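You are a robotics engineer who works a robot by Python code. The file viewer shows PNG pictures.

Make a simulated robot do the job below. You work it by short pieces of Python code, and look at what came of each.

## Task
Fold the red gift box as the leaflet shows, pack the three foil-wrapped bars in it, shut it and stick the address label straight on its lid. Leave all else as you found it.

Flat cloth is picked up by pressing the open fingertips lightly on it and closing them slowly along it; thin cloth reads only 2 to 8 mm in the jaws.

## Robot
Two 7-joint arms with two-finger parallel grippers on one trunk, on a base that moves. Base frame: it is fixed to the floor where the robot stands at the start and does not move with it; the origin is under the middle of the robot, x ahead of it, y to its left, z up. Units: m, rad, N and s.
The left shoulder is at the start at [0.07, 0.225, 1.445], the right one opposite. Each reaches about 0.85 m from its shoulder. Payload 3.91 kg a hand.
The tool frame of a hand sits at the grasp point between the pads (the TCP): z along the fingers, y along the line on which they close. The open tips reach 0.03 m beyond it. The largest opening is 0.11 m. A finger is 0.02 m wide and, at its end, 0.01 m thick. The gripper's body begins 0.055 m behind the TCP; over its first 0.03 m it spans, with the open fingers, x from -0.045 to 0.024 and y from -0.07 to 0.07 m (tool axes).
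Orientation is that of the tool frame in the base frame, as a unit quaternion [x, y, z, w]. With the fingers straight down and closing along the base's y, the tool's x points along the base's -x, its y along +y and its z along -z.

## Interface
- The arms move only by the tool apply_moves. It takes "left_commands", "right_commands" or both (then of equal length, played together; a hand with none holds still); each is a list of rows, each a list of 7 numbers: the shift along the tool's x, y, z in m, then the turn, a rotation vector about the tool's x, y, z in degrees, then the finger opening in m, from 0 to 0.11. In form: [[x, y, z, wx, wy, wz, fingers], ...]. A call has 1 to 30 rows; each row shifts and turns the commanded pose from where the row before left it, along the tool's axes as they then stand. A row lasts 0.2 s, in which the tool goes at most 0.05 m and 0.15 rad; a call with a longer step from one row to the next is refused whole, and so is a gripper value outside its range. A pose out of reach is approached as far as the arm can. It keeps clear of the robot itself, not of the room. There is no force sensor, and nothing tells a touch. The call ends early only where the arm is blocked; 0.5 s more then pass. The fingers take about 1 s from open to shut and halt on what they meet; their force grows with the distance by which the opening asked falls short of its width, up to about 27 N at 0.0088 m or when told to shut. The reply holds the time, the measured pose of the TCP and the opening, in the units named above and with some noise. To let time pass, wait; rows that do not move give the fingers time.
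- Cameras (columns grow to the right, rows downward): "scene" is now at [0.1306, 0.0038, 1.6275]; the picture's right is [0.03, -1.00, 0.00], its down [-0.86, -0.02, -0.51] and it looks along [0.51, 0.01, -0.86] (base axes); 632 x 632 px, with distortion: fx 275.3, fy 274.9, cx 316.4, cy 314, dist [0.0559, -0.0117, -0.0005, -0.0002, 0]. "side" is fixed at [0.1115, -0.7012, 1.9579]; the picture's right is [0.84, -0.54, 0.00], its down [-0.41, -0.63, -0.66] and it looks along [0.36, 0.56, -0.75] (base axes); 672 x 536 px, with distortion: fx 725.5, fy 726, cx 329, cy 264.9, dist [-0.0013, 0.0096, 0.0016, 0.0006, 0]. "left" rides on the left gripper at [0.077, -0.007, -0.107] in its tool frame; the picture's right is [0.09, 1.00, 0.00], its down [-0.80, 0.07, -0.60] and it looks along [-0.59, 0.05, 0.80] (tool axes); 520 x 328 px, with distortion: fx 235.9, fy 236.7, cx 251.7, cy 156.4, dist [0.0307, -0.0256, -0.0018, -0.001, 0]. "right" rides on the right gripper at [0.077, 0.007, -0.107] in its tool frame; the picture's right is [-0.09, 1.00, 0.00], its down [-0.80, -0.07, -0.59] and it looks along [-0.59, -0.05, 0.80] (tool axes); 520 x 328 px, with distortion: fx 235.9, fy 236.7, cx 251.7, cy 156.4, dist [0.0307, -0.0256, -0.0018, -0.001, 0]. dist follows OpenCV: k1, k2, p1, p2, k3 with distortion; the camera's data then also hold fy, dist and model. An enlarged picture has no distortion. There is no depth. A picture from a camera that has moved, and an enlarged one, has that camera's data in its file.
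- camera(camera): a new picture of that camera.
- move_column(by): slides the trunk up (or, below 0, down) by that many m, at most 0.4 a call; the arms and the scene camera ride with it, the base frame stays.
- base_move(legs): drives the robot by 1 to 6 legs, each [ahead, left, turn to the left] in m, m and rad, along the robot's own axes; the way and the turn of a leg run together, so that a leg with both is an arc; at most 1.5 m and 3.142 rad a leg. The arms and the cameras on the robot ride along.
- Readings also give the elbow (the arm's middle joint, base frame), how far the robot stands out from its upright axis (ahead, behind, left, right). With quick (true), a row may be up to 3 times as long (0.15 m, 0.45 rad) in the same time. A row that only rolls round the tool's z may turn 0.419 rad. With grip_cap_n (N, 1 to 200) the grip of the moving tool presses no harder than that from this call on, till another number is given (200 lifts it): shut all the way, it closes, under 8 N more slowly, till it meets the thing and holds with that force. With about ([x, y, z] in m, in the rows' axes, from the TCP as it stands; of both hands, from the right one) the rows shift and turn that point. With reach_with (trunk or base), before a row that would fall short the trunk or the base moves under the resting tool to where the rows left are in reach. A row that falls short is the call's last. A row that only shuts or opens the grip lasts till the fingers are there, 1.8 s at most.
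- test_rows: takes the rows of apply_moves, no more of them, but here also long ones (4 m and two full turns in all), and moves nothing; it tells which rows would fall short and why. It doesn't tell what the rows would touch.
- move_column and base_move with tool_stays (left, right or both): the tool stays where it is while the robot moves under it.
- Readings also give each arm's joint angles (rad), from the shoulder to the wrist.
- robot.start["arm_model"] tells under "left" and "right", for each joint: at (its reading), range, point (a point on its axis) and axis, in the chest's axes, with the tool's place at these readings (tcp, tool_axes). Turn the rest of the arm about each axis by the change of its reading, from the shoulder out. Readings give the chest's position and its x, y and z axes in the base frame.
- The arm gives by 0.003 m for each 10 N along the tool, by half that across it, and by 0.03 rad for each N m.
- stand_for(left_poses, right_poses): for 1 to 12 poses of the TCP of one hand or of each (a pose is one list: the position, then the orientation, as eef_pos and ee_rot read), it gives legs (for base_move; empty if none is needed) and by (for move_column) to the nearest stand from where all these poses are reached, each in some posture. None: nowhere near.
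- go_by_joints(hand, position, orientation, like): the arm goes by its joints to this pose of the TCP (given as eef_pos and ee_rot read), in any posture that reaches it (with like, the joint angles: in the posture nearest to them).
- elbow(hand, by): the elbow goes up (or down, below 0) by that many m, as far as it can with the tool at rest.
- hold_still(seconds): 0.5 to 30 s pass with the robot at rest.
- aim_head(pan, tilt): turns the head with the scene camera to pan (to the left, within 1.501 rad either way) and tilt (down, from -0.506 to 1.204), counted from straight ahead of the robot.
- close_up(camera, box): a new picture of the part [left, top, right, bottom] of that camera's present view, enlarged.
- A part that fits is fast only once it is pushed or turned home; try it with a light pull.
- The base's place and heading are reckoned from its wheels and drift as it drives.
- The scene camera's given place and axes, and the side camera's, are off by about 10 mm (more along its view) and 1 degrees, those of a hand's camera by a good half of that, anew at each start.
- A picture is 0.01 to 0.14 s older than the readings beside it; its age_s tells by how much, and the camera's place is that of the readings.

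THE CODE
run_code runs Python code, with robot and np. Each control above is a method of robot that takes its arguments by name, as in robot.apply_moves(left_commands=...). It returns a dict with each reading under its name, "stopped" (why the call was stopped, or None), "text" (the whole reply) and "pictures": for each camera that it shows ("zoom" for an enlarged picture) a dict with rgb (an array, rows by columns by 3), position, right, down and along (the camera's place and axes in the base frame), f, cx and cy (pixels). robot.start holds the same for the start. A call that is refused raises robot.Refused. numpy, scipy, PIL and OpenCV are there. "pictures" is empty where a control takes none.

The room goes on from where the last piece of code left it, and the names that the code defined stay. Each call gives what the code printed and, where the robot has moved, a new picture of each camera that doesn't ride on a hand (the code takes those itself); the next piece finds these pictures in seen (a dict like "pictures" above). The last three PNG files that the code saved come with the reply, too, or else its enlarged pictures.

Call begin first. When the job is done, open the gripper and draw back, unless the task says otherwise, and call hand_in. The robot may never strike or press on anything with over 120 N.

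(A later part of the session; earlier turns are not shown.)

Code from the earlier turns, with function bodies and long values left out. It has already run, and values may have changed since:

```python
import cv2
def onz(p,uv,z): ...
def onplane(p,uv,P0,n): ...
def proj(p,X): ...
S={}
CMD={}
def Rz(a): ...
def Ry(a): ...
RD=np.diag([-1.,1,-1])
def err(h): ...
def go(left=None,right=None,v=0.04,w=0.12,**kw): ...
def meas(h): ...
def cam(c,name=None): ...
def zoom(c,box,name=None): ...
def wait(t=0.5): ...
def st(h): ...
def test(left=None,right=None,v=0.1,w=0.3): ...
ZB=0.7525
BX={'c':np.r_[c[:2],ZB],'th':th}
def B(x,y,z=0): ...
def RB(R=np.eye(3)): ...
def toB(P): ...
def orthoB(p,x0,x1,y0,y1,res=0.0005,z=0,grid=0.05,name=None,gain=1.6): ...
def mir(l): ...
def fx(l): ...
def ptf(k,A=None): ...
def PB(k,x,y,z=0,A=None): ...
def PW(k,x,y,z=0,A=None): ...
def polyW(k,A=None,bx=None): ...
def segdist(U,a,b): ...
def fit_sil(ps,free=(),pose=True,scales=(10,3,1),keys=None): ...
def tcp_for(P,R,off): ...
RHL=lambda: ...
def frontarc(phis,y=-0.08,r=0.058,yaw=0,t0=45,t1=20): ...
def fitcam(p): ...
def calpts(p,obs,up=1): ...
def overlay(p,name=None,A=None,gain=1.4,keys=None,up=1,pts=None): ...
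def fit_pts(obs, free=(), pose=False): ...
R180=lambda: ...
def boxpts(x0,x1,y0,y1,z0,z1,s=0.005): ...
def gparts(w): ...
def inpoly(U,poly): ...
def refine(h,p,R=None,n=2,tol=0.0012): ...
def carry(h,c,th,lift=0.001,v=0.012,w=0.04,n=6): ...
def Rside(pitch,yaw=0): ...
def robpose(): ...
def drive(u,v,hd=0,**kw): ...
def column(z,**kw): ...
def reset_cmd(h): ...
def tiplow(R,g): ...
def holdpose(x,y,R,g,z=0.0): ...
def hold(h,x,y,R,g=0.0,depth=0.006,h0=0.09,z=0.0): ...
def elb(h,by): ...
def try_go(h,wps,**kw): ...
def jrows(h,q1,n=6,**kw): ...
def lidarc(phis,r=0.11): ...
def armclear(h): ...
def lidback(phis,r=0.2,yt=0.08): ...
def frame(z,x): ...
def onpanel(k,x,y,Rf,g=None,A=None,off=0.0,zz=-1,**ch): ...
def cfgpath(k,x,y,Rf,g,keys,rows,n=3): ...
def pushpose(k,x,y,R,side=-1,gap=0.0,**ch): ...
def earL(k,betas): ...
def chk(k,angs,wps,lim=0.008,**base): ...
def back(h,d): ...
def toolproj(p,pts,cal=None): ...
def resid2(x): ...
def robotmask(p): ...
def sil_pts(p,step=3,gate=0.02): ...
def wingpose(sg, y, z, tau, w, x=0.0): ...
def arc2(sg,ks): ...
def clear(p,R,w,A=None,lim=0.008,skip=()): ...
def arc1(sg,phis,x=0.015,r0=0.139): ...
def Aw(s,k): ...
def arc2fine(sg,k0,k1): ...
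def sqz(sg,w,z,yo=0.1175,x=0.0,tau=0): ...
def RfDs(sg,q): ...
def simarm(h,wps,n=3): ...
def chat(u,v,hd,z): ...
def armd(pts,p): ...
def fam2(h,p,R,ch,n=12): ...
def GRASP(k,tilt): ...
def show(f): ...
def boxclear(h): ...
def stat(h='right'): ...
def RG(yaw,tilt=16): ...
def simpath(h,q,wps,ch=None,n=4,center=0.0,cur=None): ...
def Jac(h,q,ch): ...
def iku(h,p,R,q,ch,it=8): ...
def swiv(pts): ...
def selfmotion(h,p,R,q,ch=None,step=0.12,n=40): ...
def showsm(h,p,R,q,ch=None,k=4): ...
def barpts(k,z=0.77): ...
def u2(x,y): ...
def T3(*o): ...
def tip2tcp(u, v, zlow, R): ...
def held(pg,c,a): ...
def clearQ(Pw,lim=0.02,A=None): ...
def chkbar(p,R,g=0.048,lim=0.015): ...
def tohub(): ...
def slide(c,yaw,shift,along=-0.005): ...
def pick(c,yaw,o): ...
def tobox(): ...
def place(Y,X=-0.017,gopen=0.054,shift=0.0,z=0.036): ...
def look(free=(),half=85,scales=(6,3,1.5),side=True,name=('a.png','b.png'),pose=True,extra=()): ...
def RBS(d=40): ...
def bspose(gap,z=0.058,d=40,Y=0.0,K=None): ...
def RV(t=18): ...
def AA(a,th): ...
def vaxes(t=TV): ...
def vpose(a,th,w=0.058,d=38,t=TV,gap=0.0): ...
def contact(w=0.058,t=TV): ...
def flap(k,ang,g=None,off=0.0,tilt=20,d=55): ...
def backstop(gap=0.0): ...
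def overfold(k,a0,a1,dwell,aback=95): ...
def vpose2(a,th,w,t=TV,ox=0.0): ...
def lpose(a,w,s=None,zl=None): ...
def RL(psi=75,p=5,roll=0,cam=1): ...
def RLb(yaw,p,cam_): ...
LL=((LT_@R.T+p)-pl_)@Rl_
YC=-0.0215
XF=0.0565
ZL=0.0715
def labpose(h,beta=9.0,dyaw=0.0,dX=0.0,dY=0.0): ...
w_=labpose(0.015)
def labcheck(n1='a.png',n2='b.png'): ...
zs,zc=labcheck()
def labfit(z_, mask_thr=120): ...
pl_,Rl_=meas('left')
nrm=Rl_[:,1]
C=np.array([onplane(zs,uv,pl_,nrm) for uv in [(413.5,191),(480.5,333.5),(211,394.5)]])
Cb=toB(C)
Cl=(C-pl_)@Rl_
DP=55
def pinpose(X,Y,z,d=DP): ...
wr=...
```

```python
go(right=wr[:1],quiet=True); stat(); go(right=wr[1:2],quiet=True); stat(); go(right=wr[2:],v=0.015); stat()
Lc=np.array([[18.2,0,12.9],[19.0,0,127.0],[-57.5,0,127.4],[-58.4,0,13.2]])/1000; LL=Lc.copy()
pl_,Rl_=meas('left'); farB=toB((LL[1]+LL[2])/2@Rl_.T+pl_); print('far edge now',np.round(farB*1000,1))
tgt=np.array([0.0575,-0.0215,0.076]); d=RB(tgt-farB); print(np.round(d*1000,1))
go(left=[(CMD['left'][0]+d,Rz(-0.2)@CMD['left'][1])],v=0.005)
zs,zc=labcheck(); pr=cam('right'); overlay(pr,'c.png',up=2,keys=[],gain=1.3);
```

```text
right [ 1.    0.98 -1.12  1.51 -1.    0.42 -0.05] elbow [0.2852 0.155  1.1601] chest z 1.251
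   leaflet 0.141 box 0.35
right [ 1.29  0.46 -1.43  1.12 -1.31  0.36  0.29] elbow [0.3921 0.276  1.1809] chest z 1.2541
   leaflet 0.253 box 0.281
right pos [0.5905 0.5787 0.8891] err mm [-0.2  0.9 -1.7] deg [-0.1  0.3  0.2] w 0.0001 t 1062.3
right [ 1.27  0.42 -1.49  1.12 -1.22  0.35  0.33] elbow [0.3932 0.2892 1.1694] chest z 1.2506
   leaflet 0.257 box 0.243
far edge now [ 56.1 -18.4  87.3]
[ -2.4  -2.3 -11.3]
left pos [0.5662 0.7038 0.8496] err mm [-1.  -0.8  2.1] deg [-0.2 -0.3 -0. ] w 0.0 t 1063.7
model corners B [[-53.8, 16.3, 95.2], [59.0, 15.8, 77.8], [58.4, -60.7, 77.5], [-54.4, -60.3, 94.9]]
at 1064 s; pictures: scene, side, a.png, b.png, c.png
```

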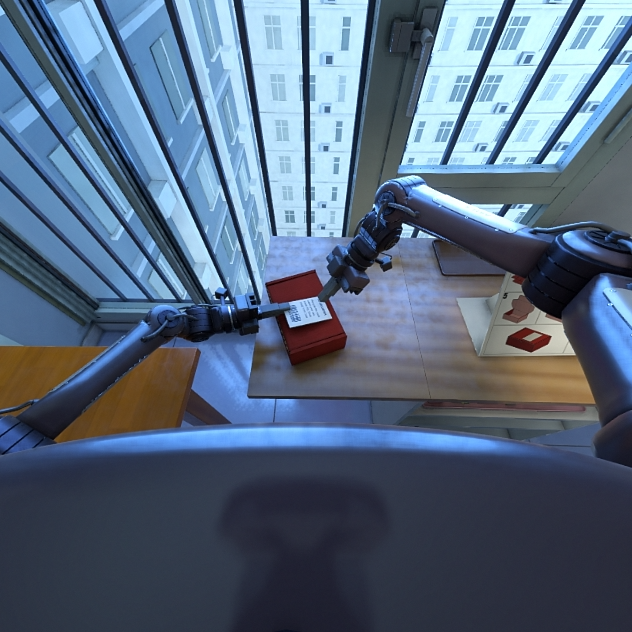

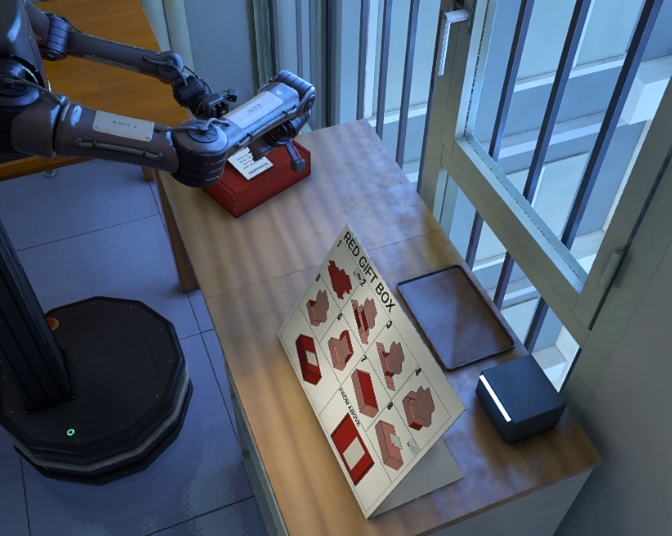

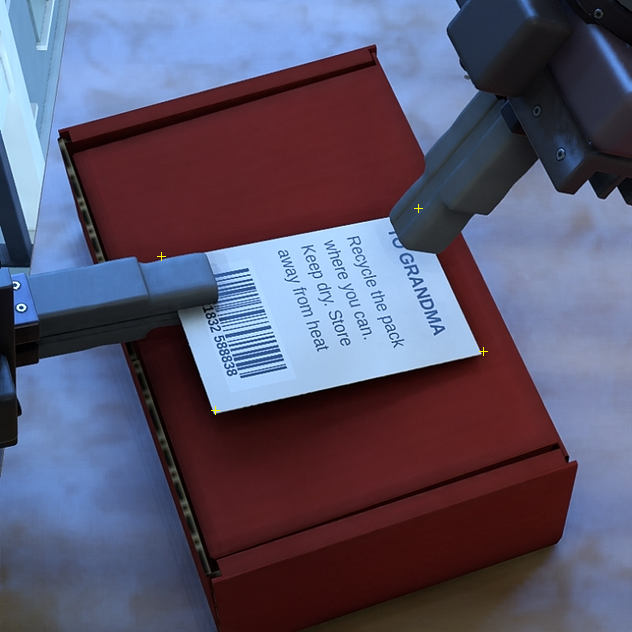

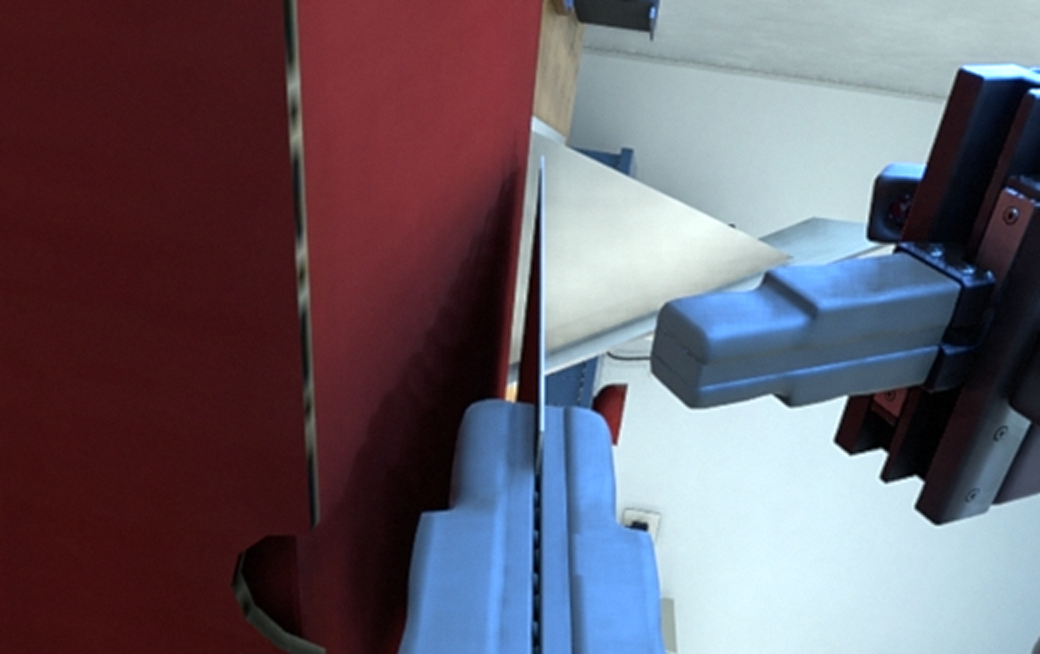

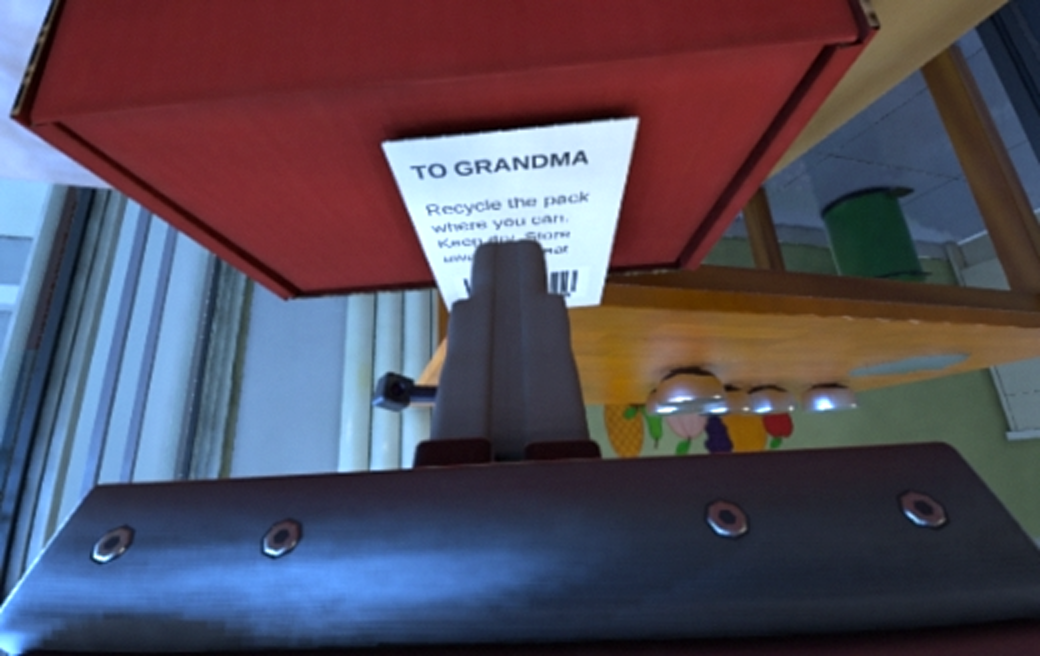

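```python
def edgefit(z_,a,b,half=7,ch=1,n=40):
    im=cv2.GaussianBlur(z_['rgb'][...,ch].astype(np.float32),(0,0),0.8); a=np.array(a,float); b=np.array(b,float); t=(b-a)/np.linalg.norm(b-a); nn=np.array([-t[1],t[0]])
    s=np.arange(-half,half+0.01,0.25); P=[]
    for f in np.linspace(0.08,0.92,n):
        c=a+(b-a)*f; xy=(c+s[:,None]*nn).astype(np.float32); v=cv2.remap(im,xy[None,:,0],xy[None,:,1],cv2.INTER_LINEAR)[0]; g=np.abs(np.gradient(v)); i=g.argmax(); w=g[max(0,i-4):i+5]; P.append(c+nn*(s[max(0,i-4):i+5]@w/w.sum()))
    return np.array(P)
def lineB(z_,P,P0,n):
    Q=toB(np.array([onplane(z_,uv,P0,n) for uv in P]))[:,:2]; keep=np.ones(len(Q),bool)
    for i in range(3):
        m=Q[keep].mean(0); d=np.linalg.svd(Q[keep]-m)[2][0]; r=(Q-m)@np.array([-d[1],d[0]]); keep=np.abs(r)<max(0.00015,2*np.median(np.abs(r)))
    ang=(np.degrees(np.arctan2(d[1],d[0]))+45)%90-45; return np.round(m*1000,1),round(ang,2)
def measure(z_,edges):
    pl_,Rl_=meas('left'); up=np.array([0,0,1.])
    for nm,(a,b,onlab) in edges.items():
        P=edgefit(z_,a,b); print(nm,lineB(z_,P,*( (pl_,Rl_[:,1]) if onlab==1 else (B(0,0,0.072),up))))
measure(zs,{'lab right':((217,412),(483,355),1),'lab far':((445,260),(483,355),1),'lab left':((215,252),(385,218),1),'lab near':((180,312),(217,412),1),'box left':((60,131),(375,45),0),'box back':((470,255),(566,455),0),'box back2':((378,55),(420,160),0)})
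```

```text
lab right (array([  0.1, -61.7]), np.float64(-0.07))
lab far (array([ 57.1, -38.6]), np.float64(-0.26))
lab left (array([ 5.4, 14.3]), np.float64(-0.02))
lab near (array([-55.5, -37.5]), np.float64(-0.25))
box left (array([ -1.2, 114.6]), np.float64(0.12))
box back (array([ 73.4, -63.8]), np.float64(-0.05))
box back2 (array([73.5, 75.7]), np.float64(-0.05))
at 1064 s; pictures: none, as the robot has not moved
```

```python
go(left=[(CMD['left'][0]+RB(np.array([-0.001,0.0015,-0.0055])),None)],v=0.002)
pl_,Rl_=meas('left'); print('far edge now',np.round(toB(LL@Rl_.T+pl_)*1000,1).tolist())
go(right=[pinpose(0.050,-0.0215,0.083)],v=0.008)
def pinpt():
    p,R=meas('right'); return np.round(toB(p+R[:,0]*0.01+R[:,2]*0.03)*1000,1)
print('pin',pinpt())
zc=zoom('left',[200,40,320,136]); overlay(zc,'a.png',up=2,keys=[],gain=1.6)
zr=zoom('right',[170,30,350,150]); overlay(zr,'b.png',up=2,keys=[],gain=1.2);
```

```text
left pos [0.5682 0.7066 0.8429] err mm [-0.   0.5  0.9] deg [-0.2 -0.3 -0. ] w 0.0 t 1064.7
far edge now [[-55.7, 19.2, 88.5], [57.1, 18.7, 71.3], [56.5, -57.8, 70.9], [-56.4, -57.4, 88.2]]
right pos [0.5888 0.5794 0.8665] err mm [-1.6  0.6  0.7] deg [-0.1  0.3  0.2] w 0.0001 t 1065.9
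pin [ 48.9 -23.   83.7]
at 1066 s; pictures: scene, side, a.png, b.png
```

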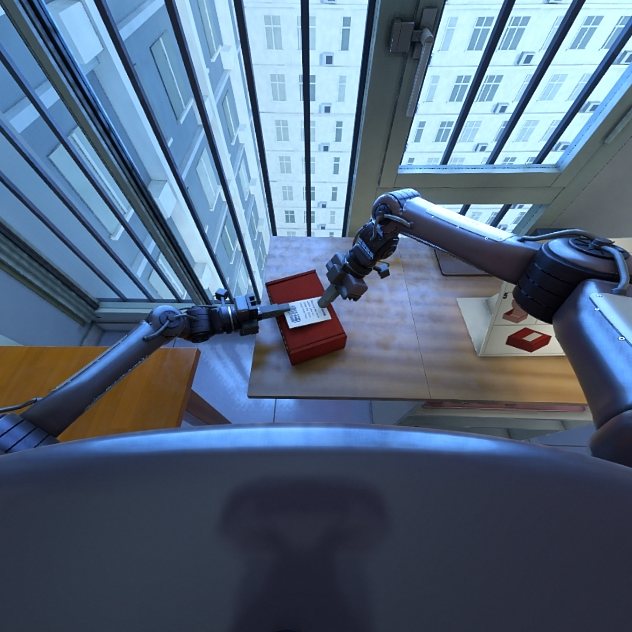

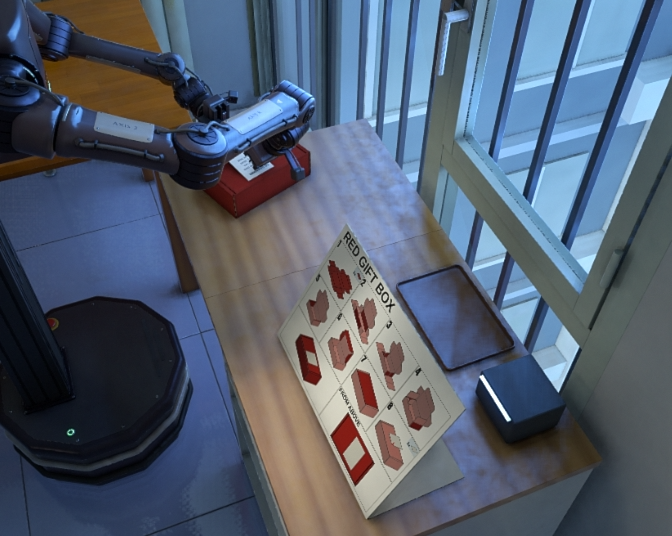

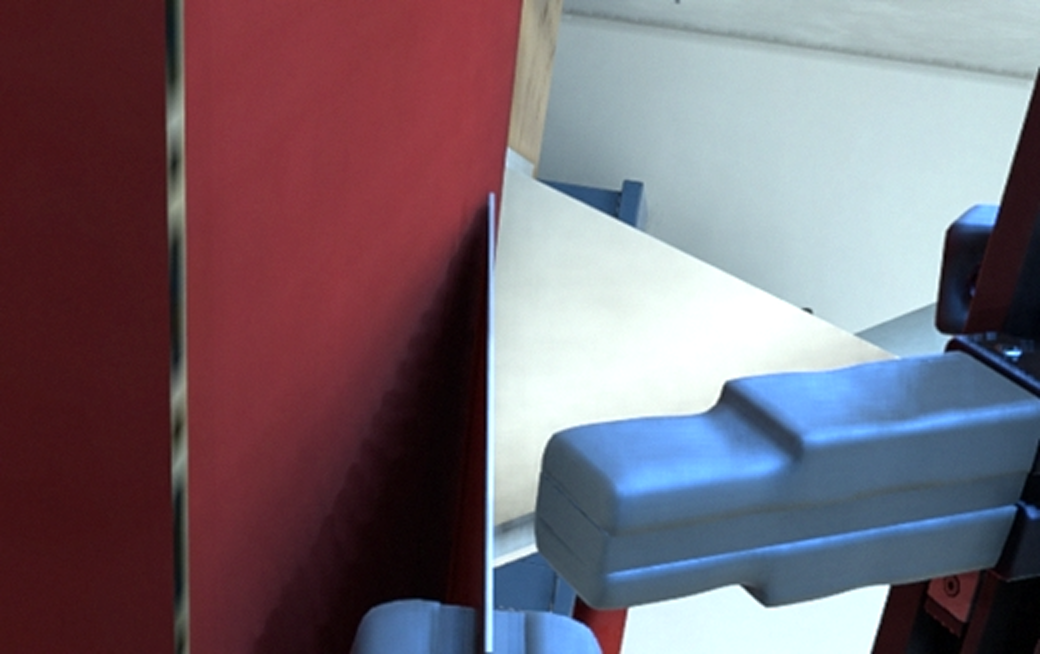

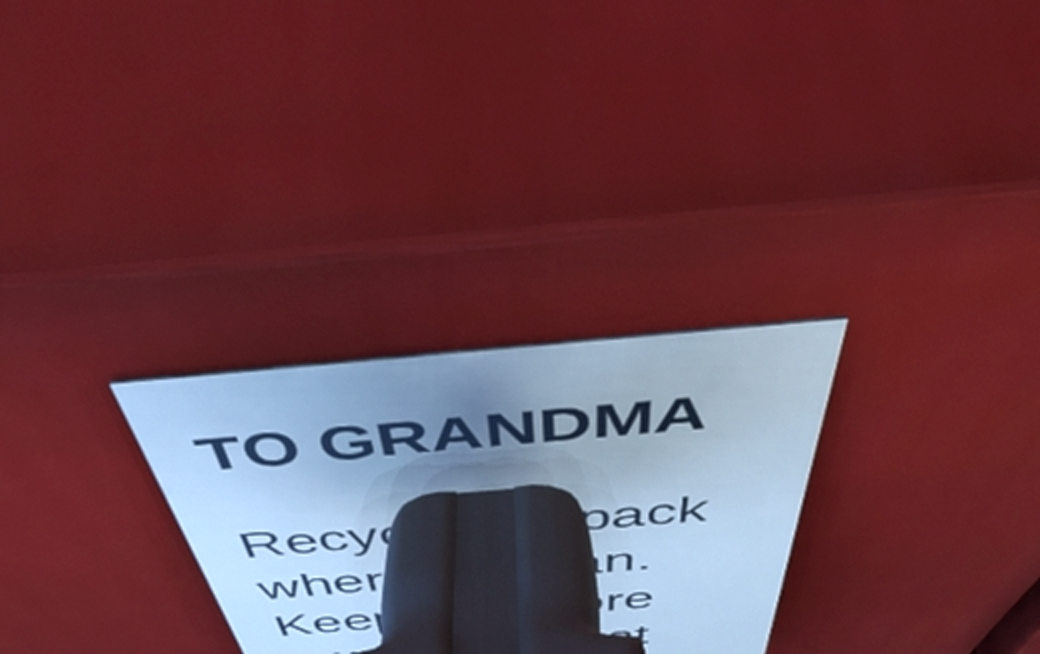

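```python
zs,zc=labcheck('a.png','b.png')
pl_,Rl_=meas('left'); Lw=LL@Rl_.T+pl_; U=proj(zs,Lw)
measure(zs,{'lab right':(U[3],U[2],1),'lab left':(U[0]+(U[1]-U[0])*0.25,U[0]+(U[1]-U[0])*0.8,1),'lab near':(U[0]+(U[3]-U[0])*0.5,U[3],1),'box left':((60,131),(375,45),0),'box back':((490,297),(566,455),0)})
go(right=[pinpose(0.051,-0.0215,0.0745)],v=0.003); print('pin',pinpt())
zc=zoom('left',[200,40,320,136]); overlay(zc,'b.png',up=2,keys=[],gain=1.6)
go(right=[pinpose(0.051,-0.0215,0.070)],v=0.002); print('pin',pinpt())
zc=zoom('left',[200,40,320,136]); overlay(zc,'c.png',up=2,keys=[],gain=1.6);
```

```text
model corners B [[-55.7, 19.3, 88.6], [57.1, 18.8, 71.4], [56.6, -57.7, 71.0], [-56.3, -57.3, 88.3]]
lab right (array([ -1.4, -59.2]), np.float64(0.03))
lab left (array([ 2.1, 17. ]), np.float64(0.08))
lab near (array([-55.9, -38.8]), np.float64(-0.35))
box left (array([ -4.3, 114.5]), np.float64(0.09))
box back (array([ 73.4, -74.7]), np.float64(-0.04))
right pos [0.5897 0.5787 0.8559] err mm [-1.1  0.9 -1.4] deg [-0.1  0.3  0.2] w 0.0001 t 1067.0
pin [ 49.8 -22.4  73.1]
right pos [0.5904 0.5787 0.8554] err mm [-0.3  0.9  2.6] deg [-0.   0.3  0. ] w 0.0001 t 1067.8
pin [ 50.  -21.7  72.6]
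at 1068 s; pictures: scene, side, a.png, b.png, c.png
```

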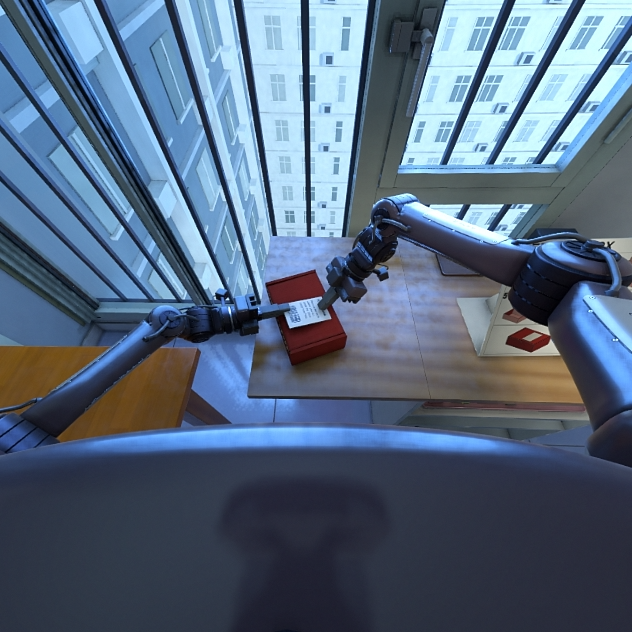

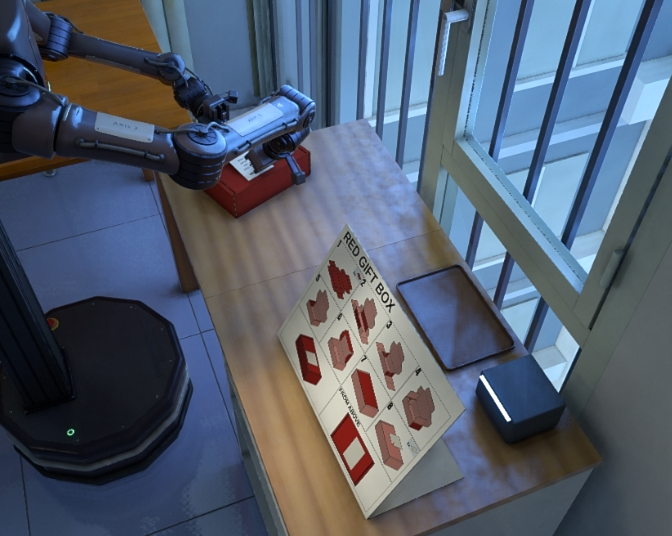

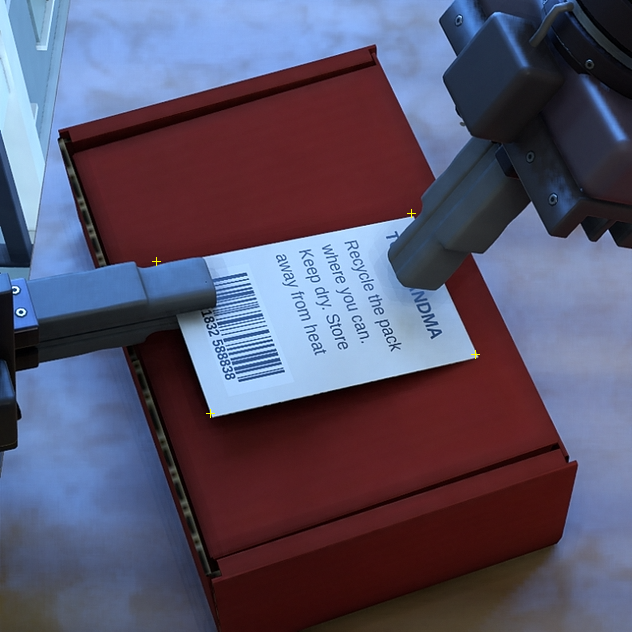

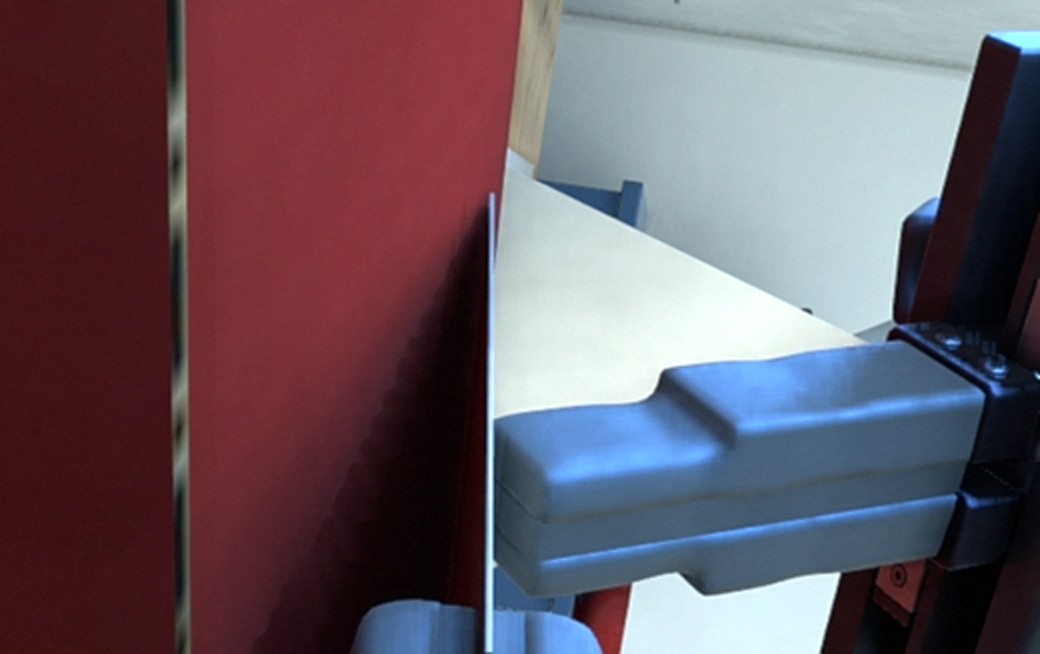

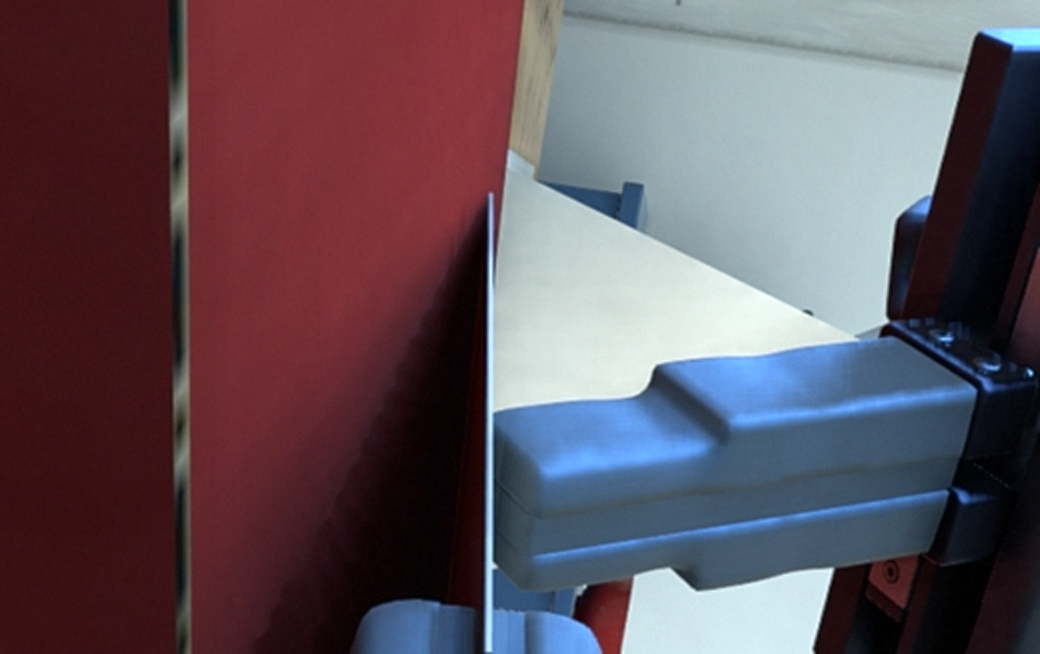

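```python
print(CMD)
print(meas('left'), meas('right'))
st('left'); st('right')
print(BX)
```

```text
{'left': (array([0.5683, 0.7061, 0.842 ]), array([[ 0.9441,  0.0516,  0.3256],
       [ 0.3296, -0.1477, -0.9325],
       [-0.    ,  0.9877, -0.1564]])), 'right': (array([0.5908, 0.5778, 0.8528]), array([[ 0.279 , -0.9402, -0.1953],
       [-0.7702, -0.3406,  0.5393],
       [-0.5736, -0.    , -0.8192]]))}
(array([0.5681, 0.7066, 0.843 ]), array([[ 0.9447,  0.0472,  0.3246],
       [ 0.328 , -0.1435, -0.9337],
       [ 0.0025,  0.9885, -0.1511]])) (array([0.5904, 0.5787, 0.8554]), array([[ 0.2761, -0.9402, -0.1996],
       [-0.7703, -0.3406,  0.5391],
       [-0.5749,  0.0049, -0.8182]]))
left [ 0.3   0.64 -0.66  1.33 -0.7   0.56 -1.27] elbow [0.2171 1.015  1.0224] chest z 1.2496
right [ 1.22  0.38 -1.52  1.03 -1.18  0.36  0.27] elbow [0.3919 0.2996 1.1537] chest z 1.2496
{'c': array([0.5905, 0.6416, 0.7525]), 'th': np.float64(-70.08864954066306)}
at 1068 s; pictures: none, as the robot has not moved
```

```python
zs,zc=labcheck()
pl,Rl=meas('left')
for nm,off in [('tip',[0,0,0.03])]:
    print(toB(pl+Rl@np.array(off)))
print({k:v for k,v in S.items() if 'grip' in k or 'open' in k} if isinstance(S,dict) else type(S))
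```

```text
model corners B [[-55.8, 19.1, 88.6], [57.0, 18.5, 71.4], [56.3, -58.0, 71.1], [-56.5, -57.5, 88.4]]
[-0.0392  0.0007  0.086 ]
{'left_gripper_width': 0.0, 'right_gripper_width': 0.0001}
at 1068 s; pictures: a.png, b.png
```

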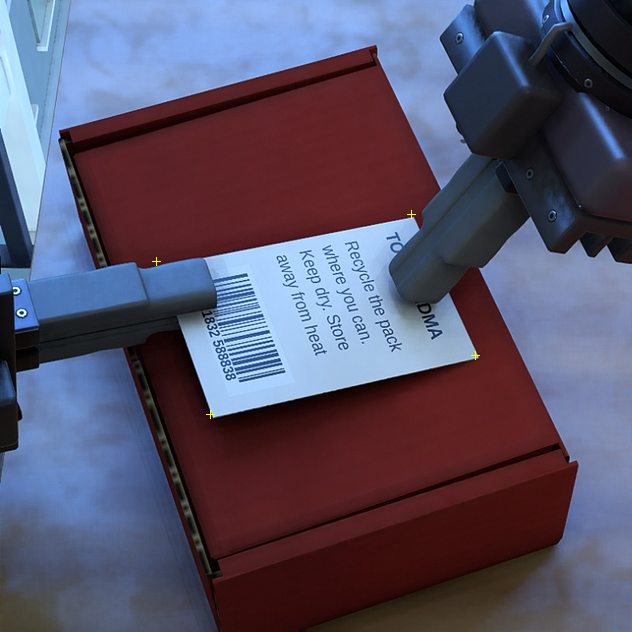

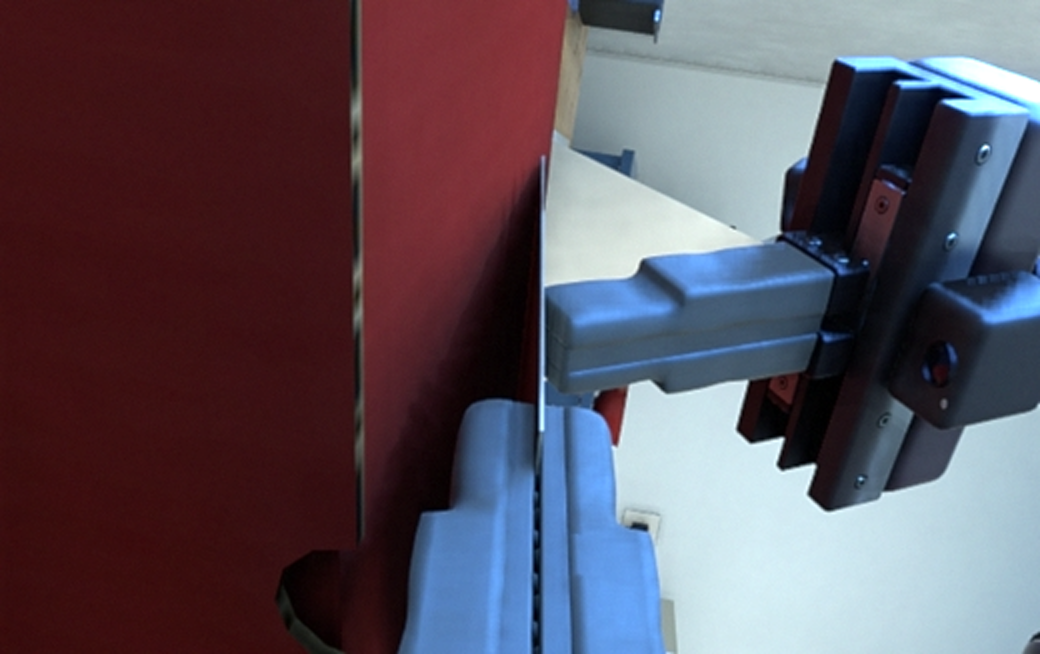

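```python
p0,R0=CMD['left']
go(left=[(p0+[0,0,0.001],None,0.005)])
wait(1.0)
print(S['left_gripper_width'], err('left'), err('right'))
zs,zc=labcheck()
```

```text
left pos [0.5688 0.7053 0.8431] err mm [ 0.6 -0.8  0.1] deg [-0.2 -0.1 -0. ] w 0.0041 t 1068.6
0.0041 (array([ 0.0008, -0.0008,  0.0001]), array([-0.267 , -0.1653, -0.0151])) (array([-0.0001,  0.001 ,  0.0025]), array([0.0208, 0.2763, 0.0874]))
model corners B [[-54.3, 19.5, 88.7], [58.5, 19.0, 71.4], [58.0, -57.5, 71.3], [-54.9, -57.1, 88.5]]
at 1070 s; pictures: scene, side, a.png, b.png
```

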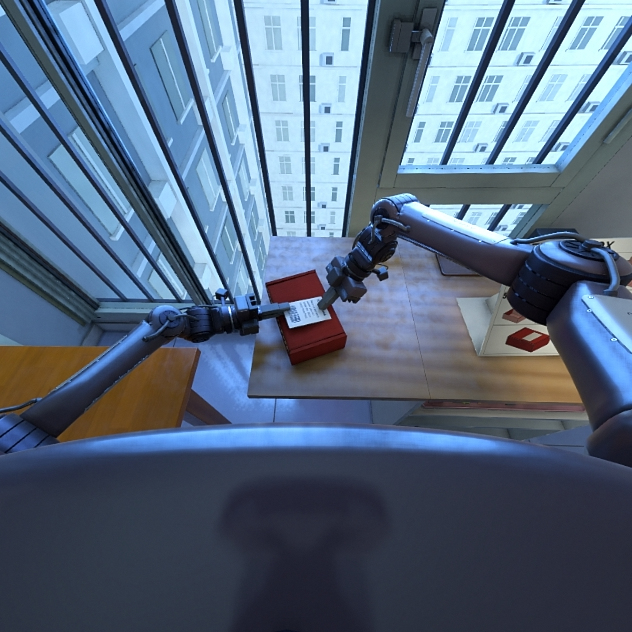

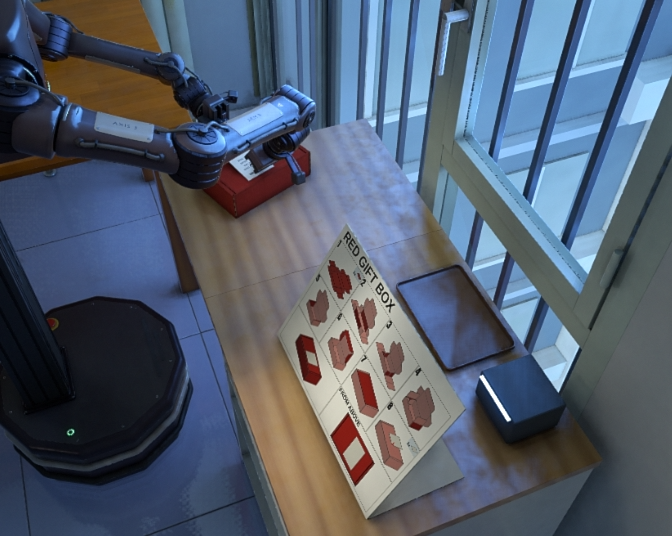

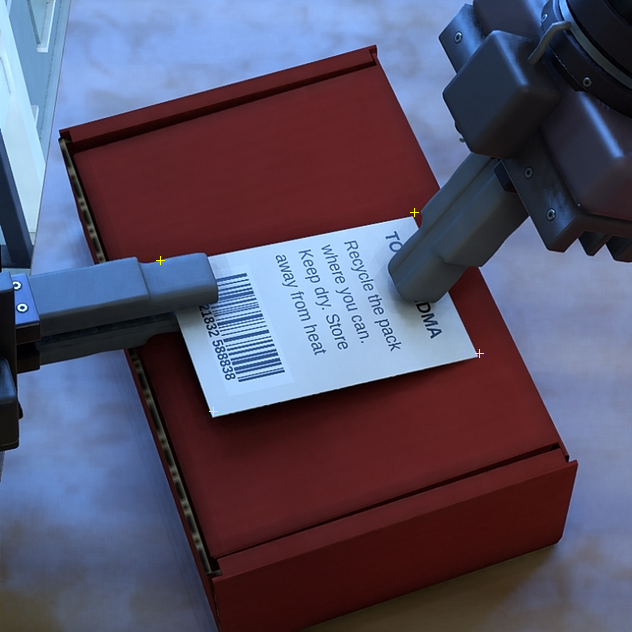

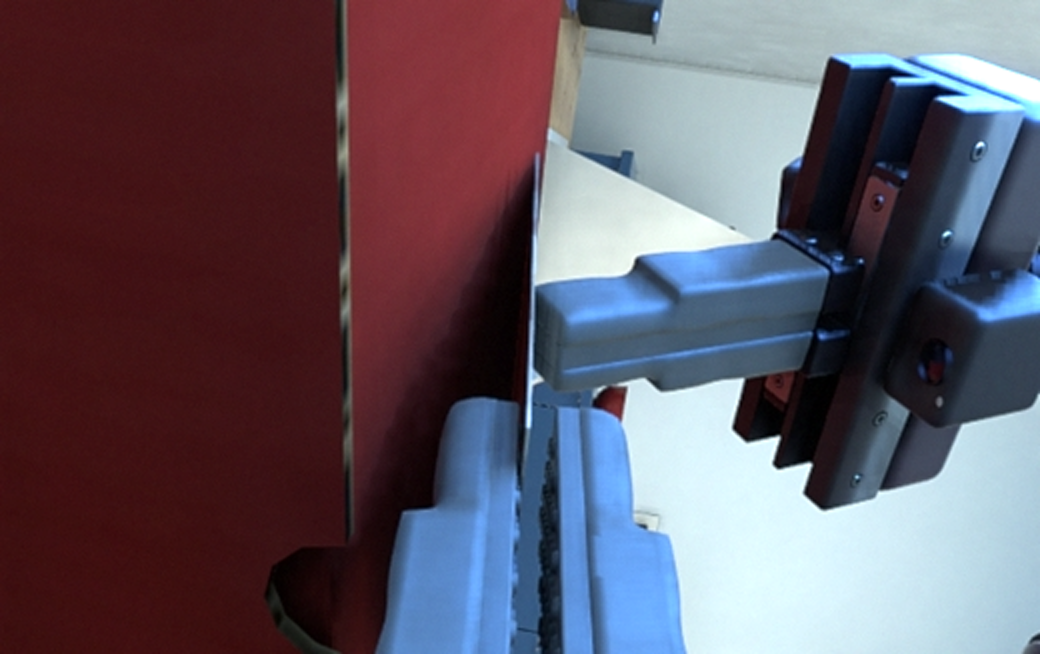

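```python
p0,R0=CMD['left']
print(test(left=[(p0-R0[:,2]*0.06,R0,0.005)]))
go(left=[(p0-R0[:,2]*0.010,None,None)],v=0.002)
print(err('right'))
zs,zc=labcheck()
```

```text
every row is in reach
{'stopped': None, 'text': 'every row is in reach', 'every row is in reach': '', 'pictures': {}}
left pos [0.5639 0.7156 0.846 ] err mm [-1.1  0.2  1.4] deg [-0.3 -0.2 -0. ] w 0.0041 t 1071.0
(array([0.0001, 0.0011, 0.0025]), array([0.0208, 0.2763, 0.0874]))
model corners B [[-65.7, 18.2, 91.6], [47.1, 17.7, 74.3], [46.6, -58.8, 74.2], [-66.3, -58.4, 91.4]]
at 1071 s; pictures: scene, side, a.png, b.png
```

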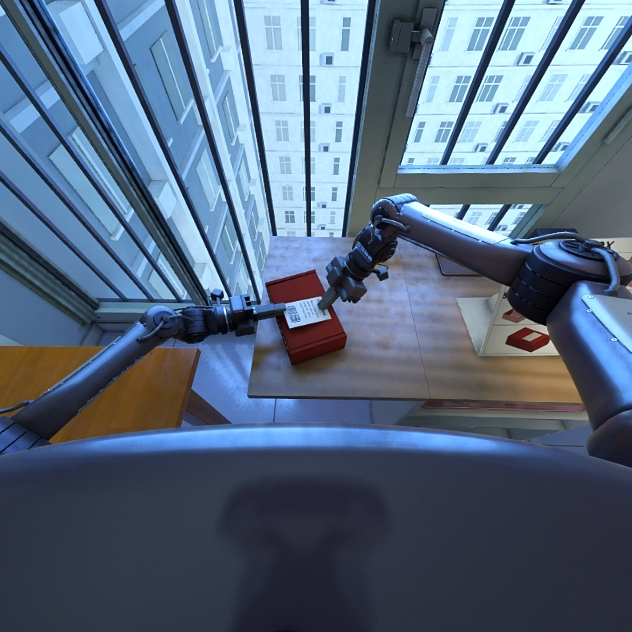

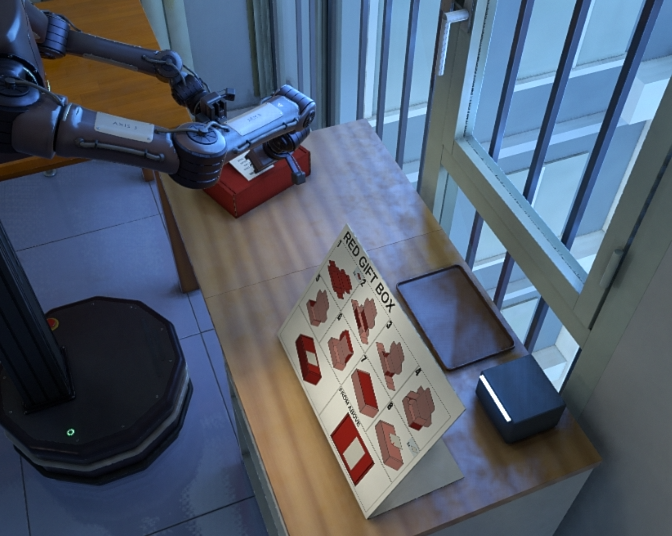

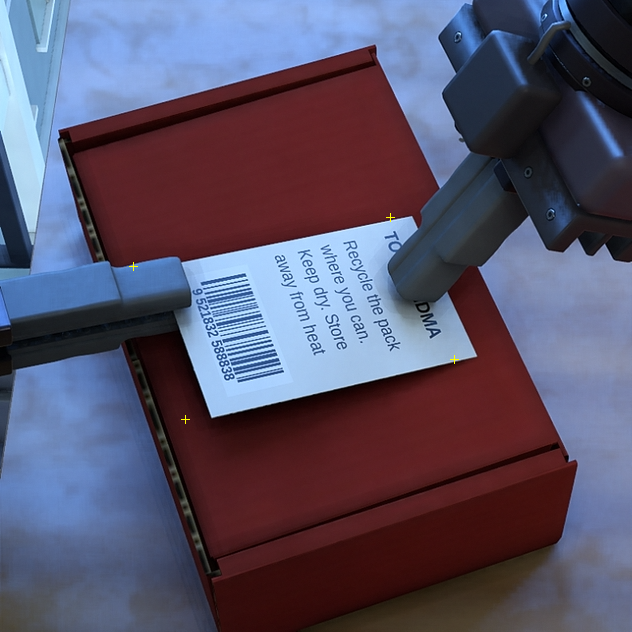

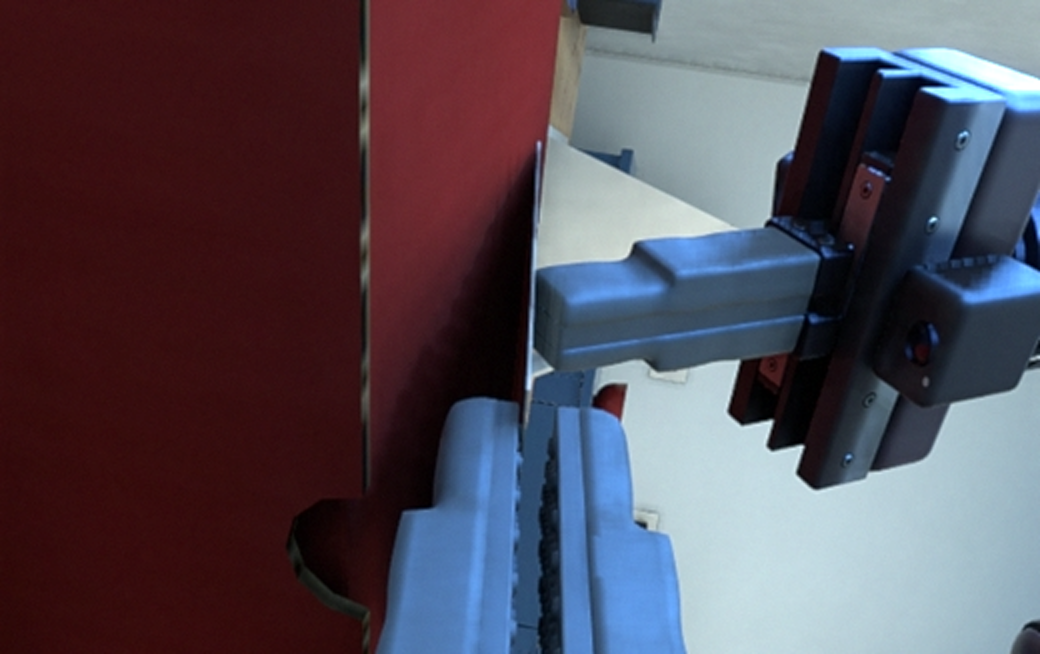

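```python
p1,R0=CMD['left']
hx=Rz(BX['th'])[:,0]
go(left=[(p1-hx*0.012+[0,0,-0.0005],None,None)],v=0.002)
print(err('right'))
zs,zc=labcheck()
```

```text
left pos [0.5602 0.7267 0.8443] err mm [-0.7  0.1  0.2] deg [-0.3 -0.2 -0. ] w 0.004 t 1072.6
(array([0.0015, 0.0007, 0.0005]), array([-0.0093,  0.2929,  0.0049]))
model corners B [[-77.4, 18.5, 89.9], [35.4, 18.0, 72.6], [34.8, -58.5, 72.5], [-78.0, -58.1, 89.7]]
at 1073 s; pictures: scene, side, a.png, b.png
```

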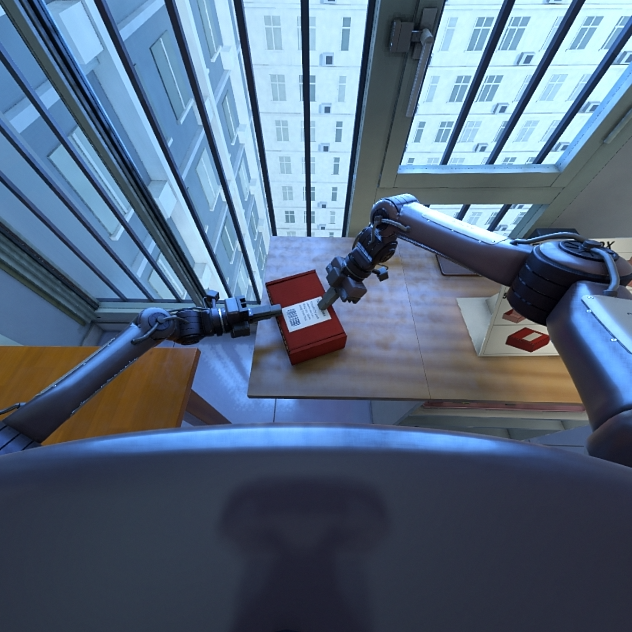

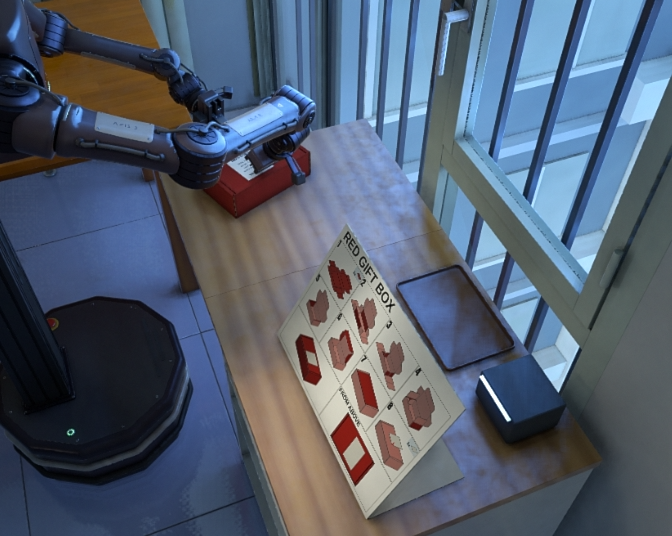

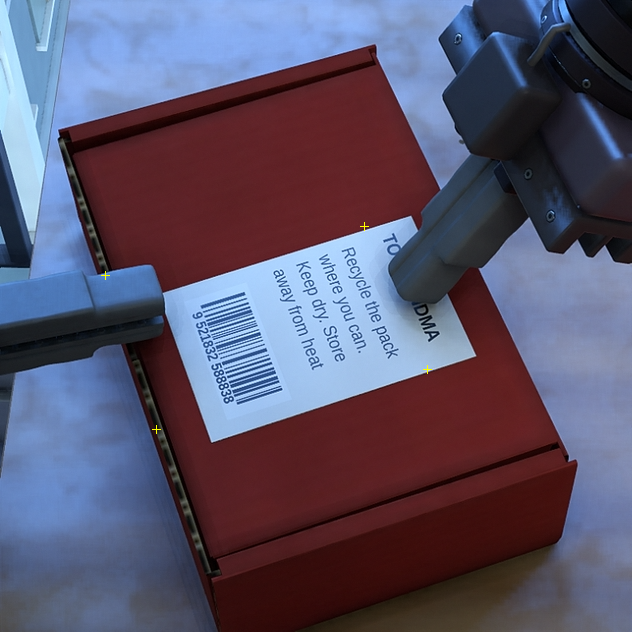

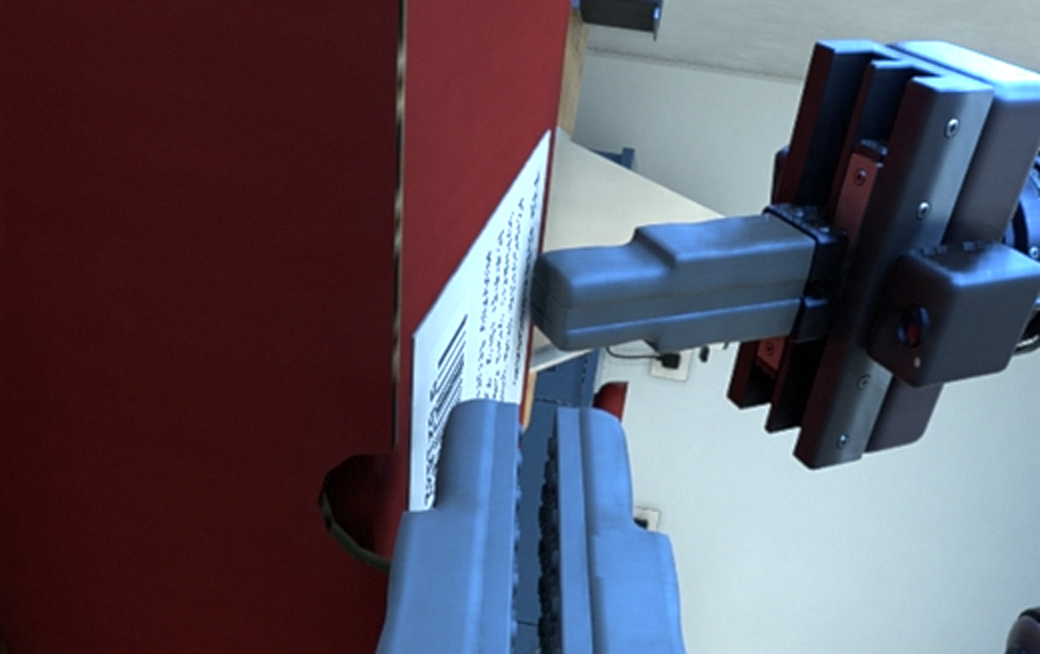

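```python
p1,R0=CMD['left']
go(left=[(p1-hx*0.03+[0,0,0.02],None,None),(p1-hx*0.05+[0,0,0.05],None,None)],v=0.015)
pr,Rr=CMD['right']
go(right=[(pr+[0,0,0.008],None,None)],v=0.003)
go(right=[(pr+[0,0,0.05]+hx*0.03,None,None)],v=0.015)
zs,zc=labcheck()
stat('left'); stat('right')
im=orthoB(zs,-0.09,0.09,-0.14,0.14,res=0.00025,z=0.0705,grid=0.05,name='c.png',gain=1.2)
```

```text
left pos [0.5434 0.7731 0.8934] err mm [-0.5 -0.6 -0.7] deg [-0.1 -0.1 -0. ] w 0.004 t 1074.3
right pos [0.5899 0.5798 0.86  ] err mm [-0.9  2.  -0.8] deg [-0.1  0.3  0. ] w 0.0001 t 1075.3
right pos [0.6002 0.5521 0.9028] err mm [-0.8  2.5 -0. ] deg [-0.1  0.2 -0.1] w 0.0001 t 1076.5
model corners B [[-126.4, 18.2, 139.1], [-13.6, 17.7, 121.8], [-14.1, -58.8, 121.7], [-127.0, -58.4, 138.9]]
left [ 0.15  0.86 -0.49  1.56 -0.71  0.62 -1.15] elbow [0.177  1.0657 1.0506] chest z 1.2491
   leaflet 0.593 box 0.274
right [ 1.32  0.46 -1.53  1.11 -1.24  0.42  0.3 ] elbow [0.3951 0.2776 1.1858] chest z 1.2491
   leaflet 0.249 box 0.268
at 1076 s; pictures: scene, side, a.png, b.png, c.png
```

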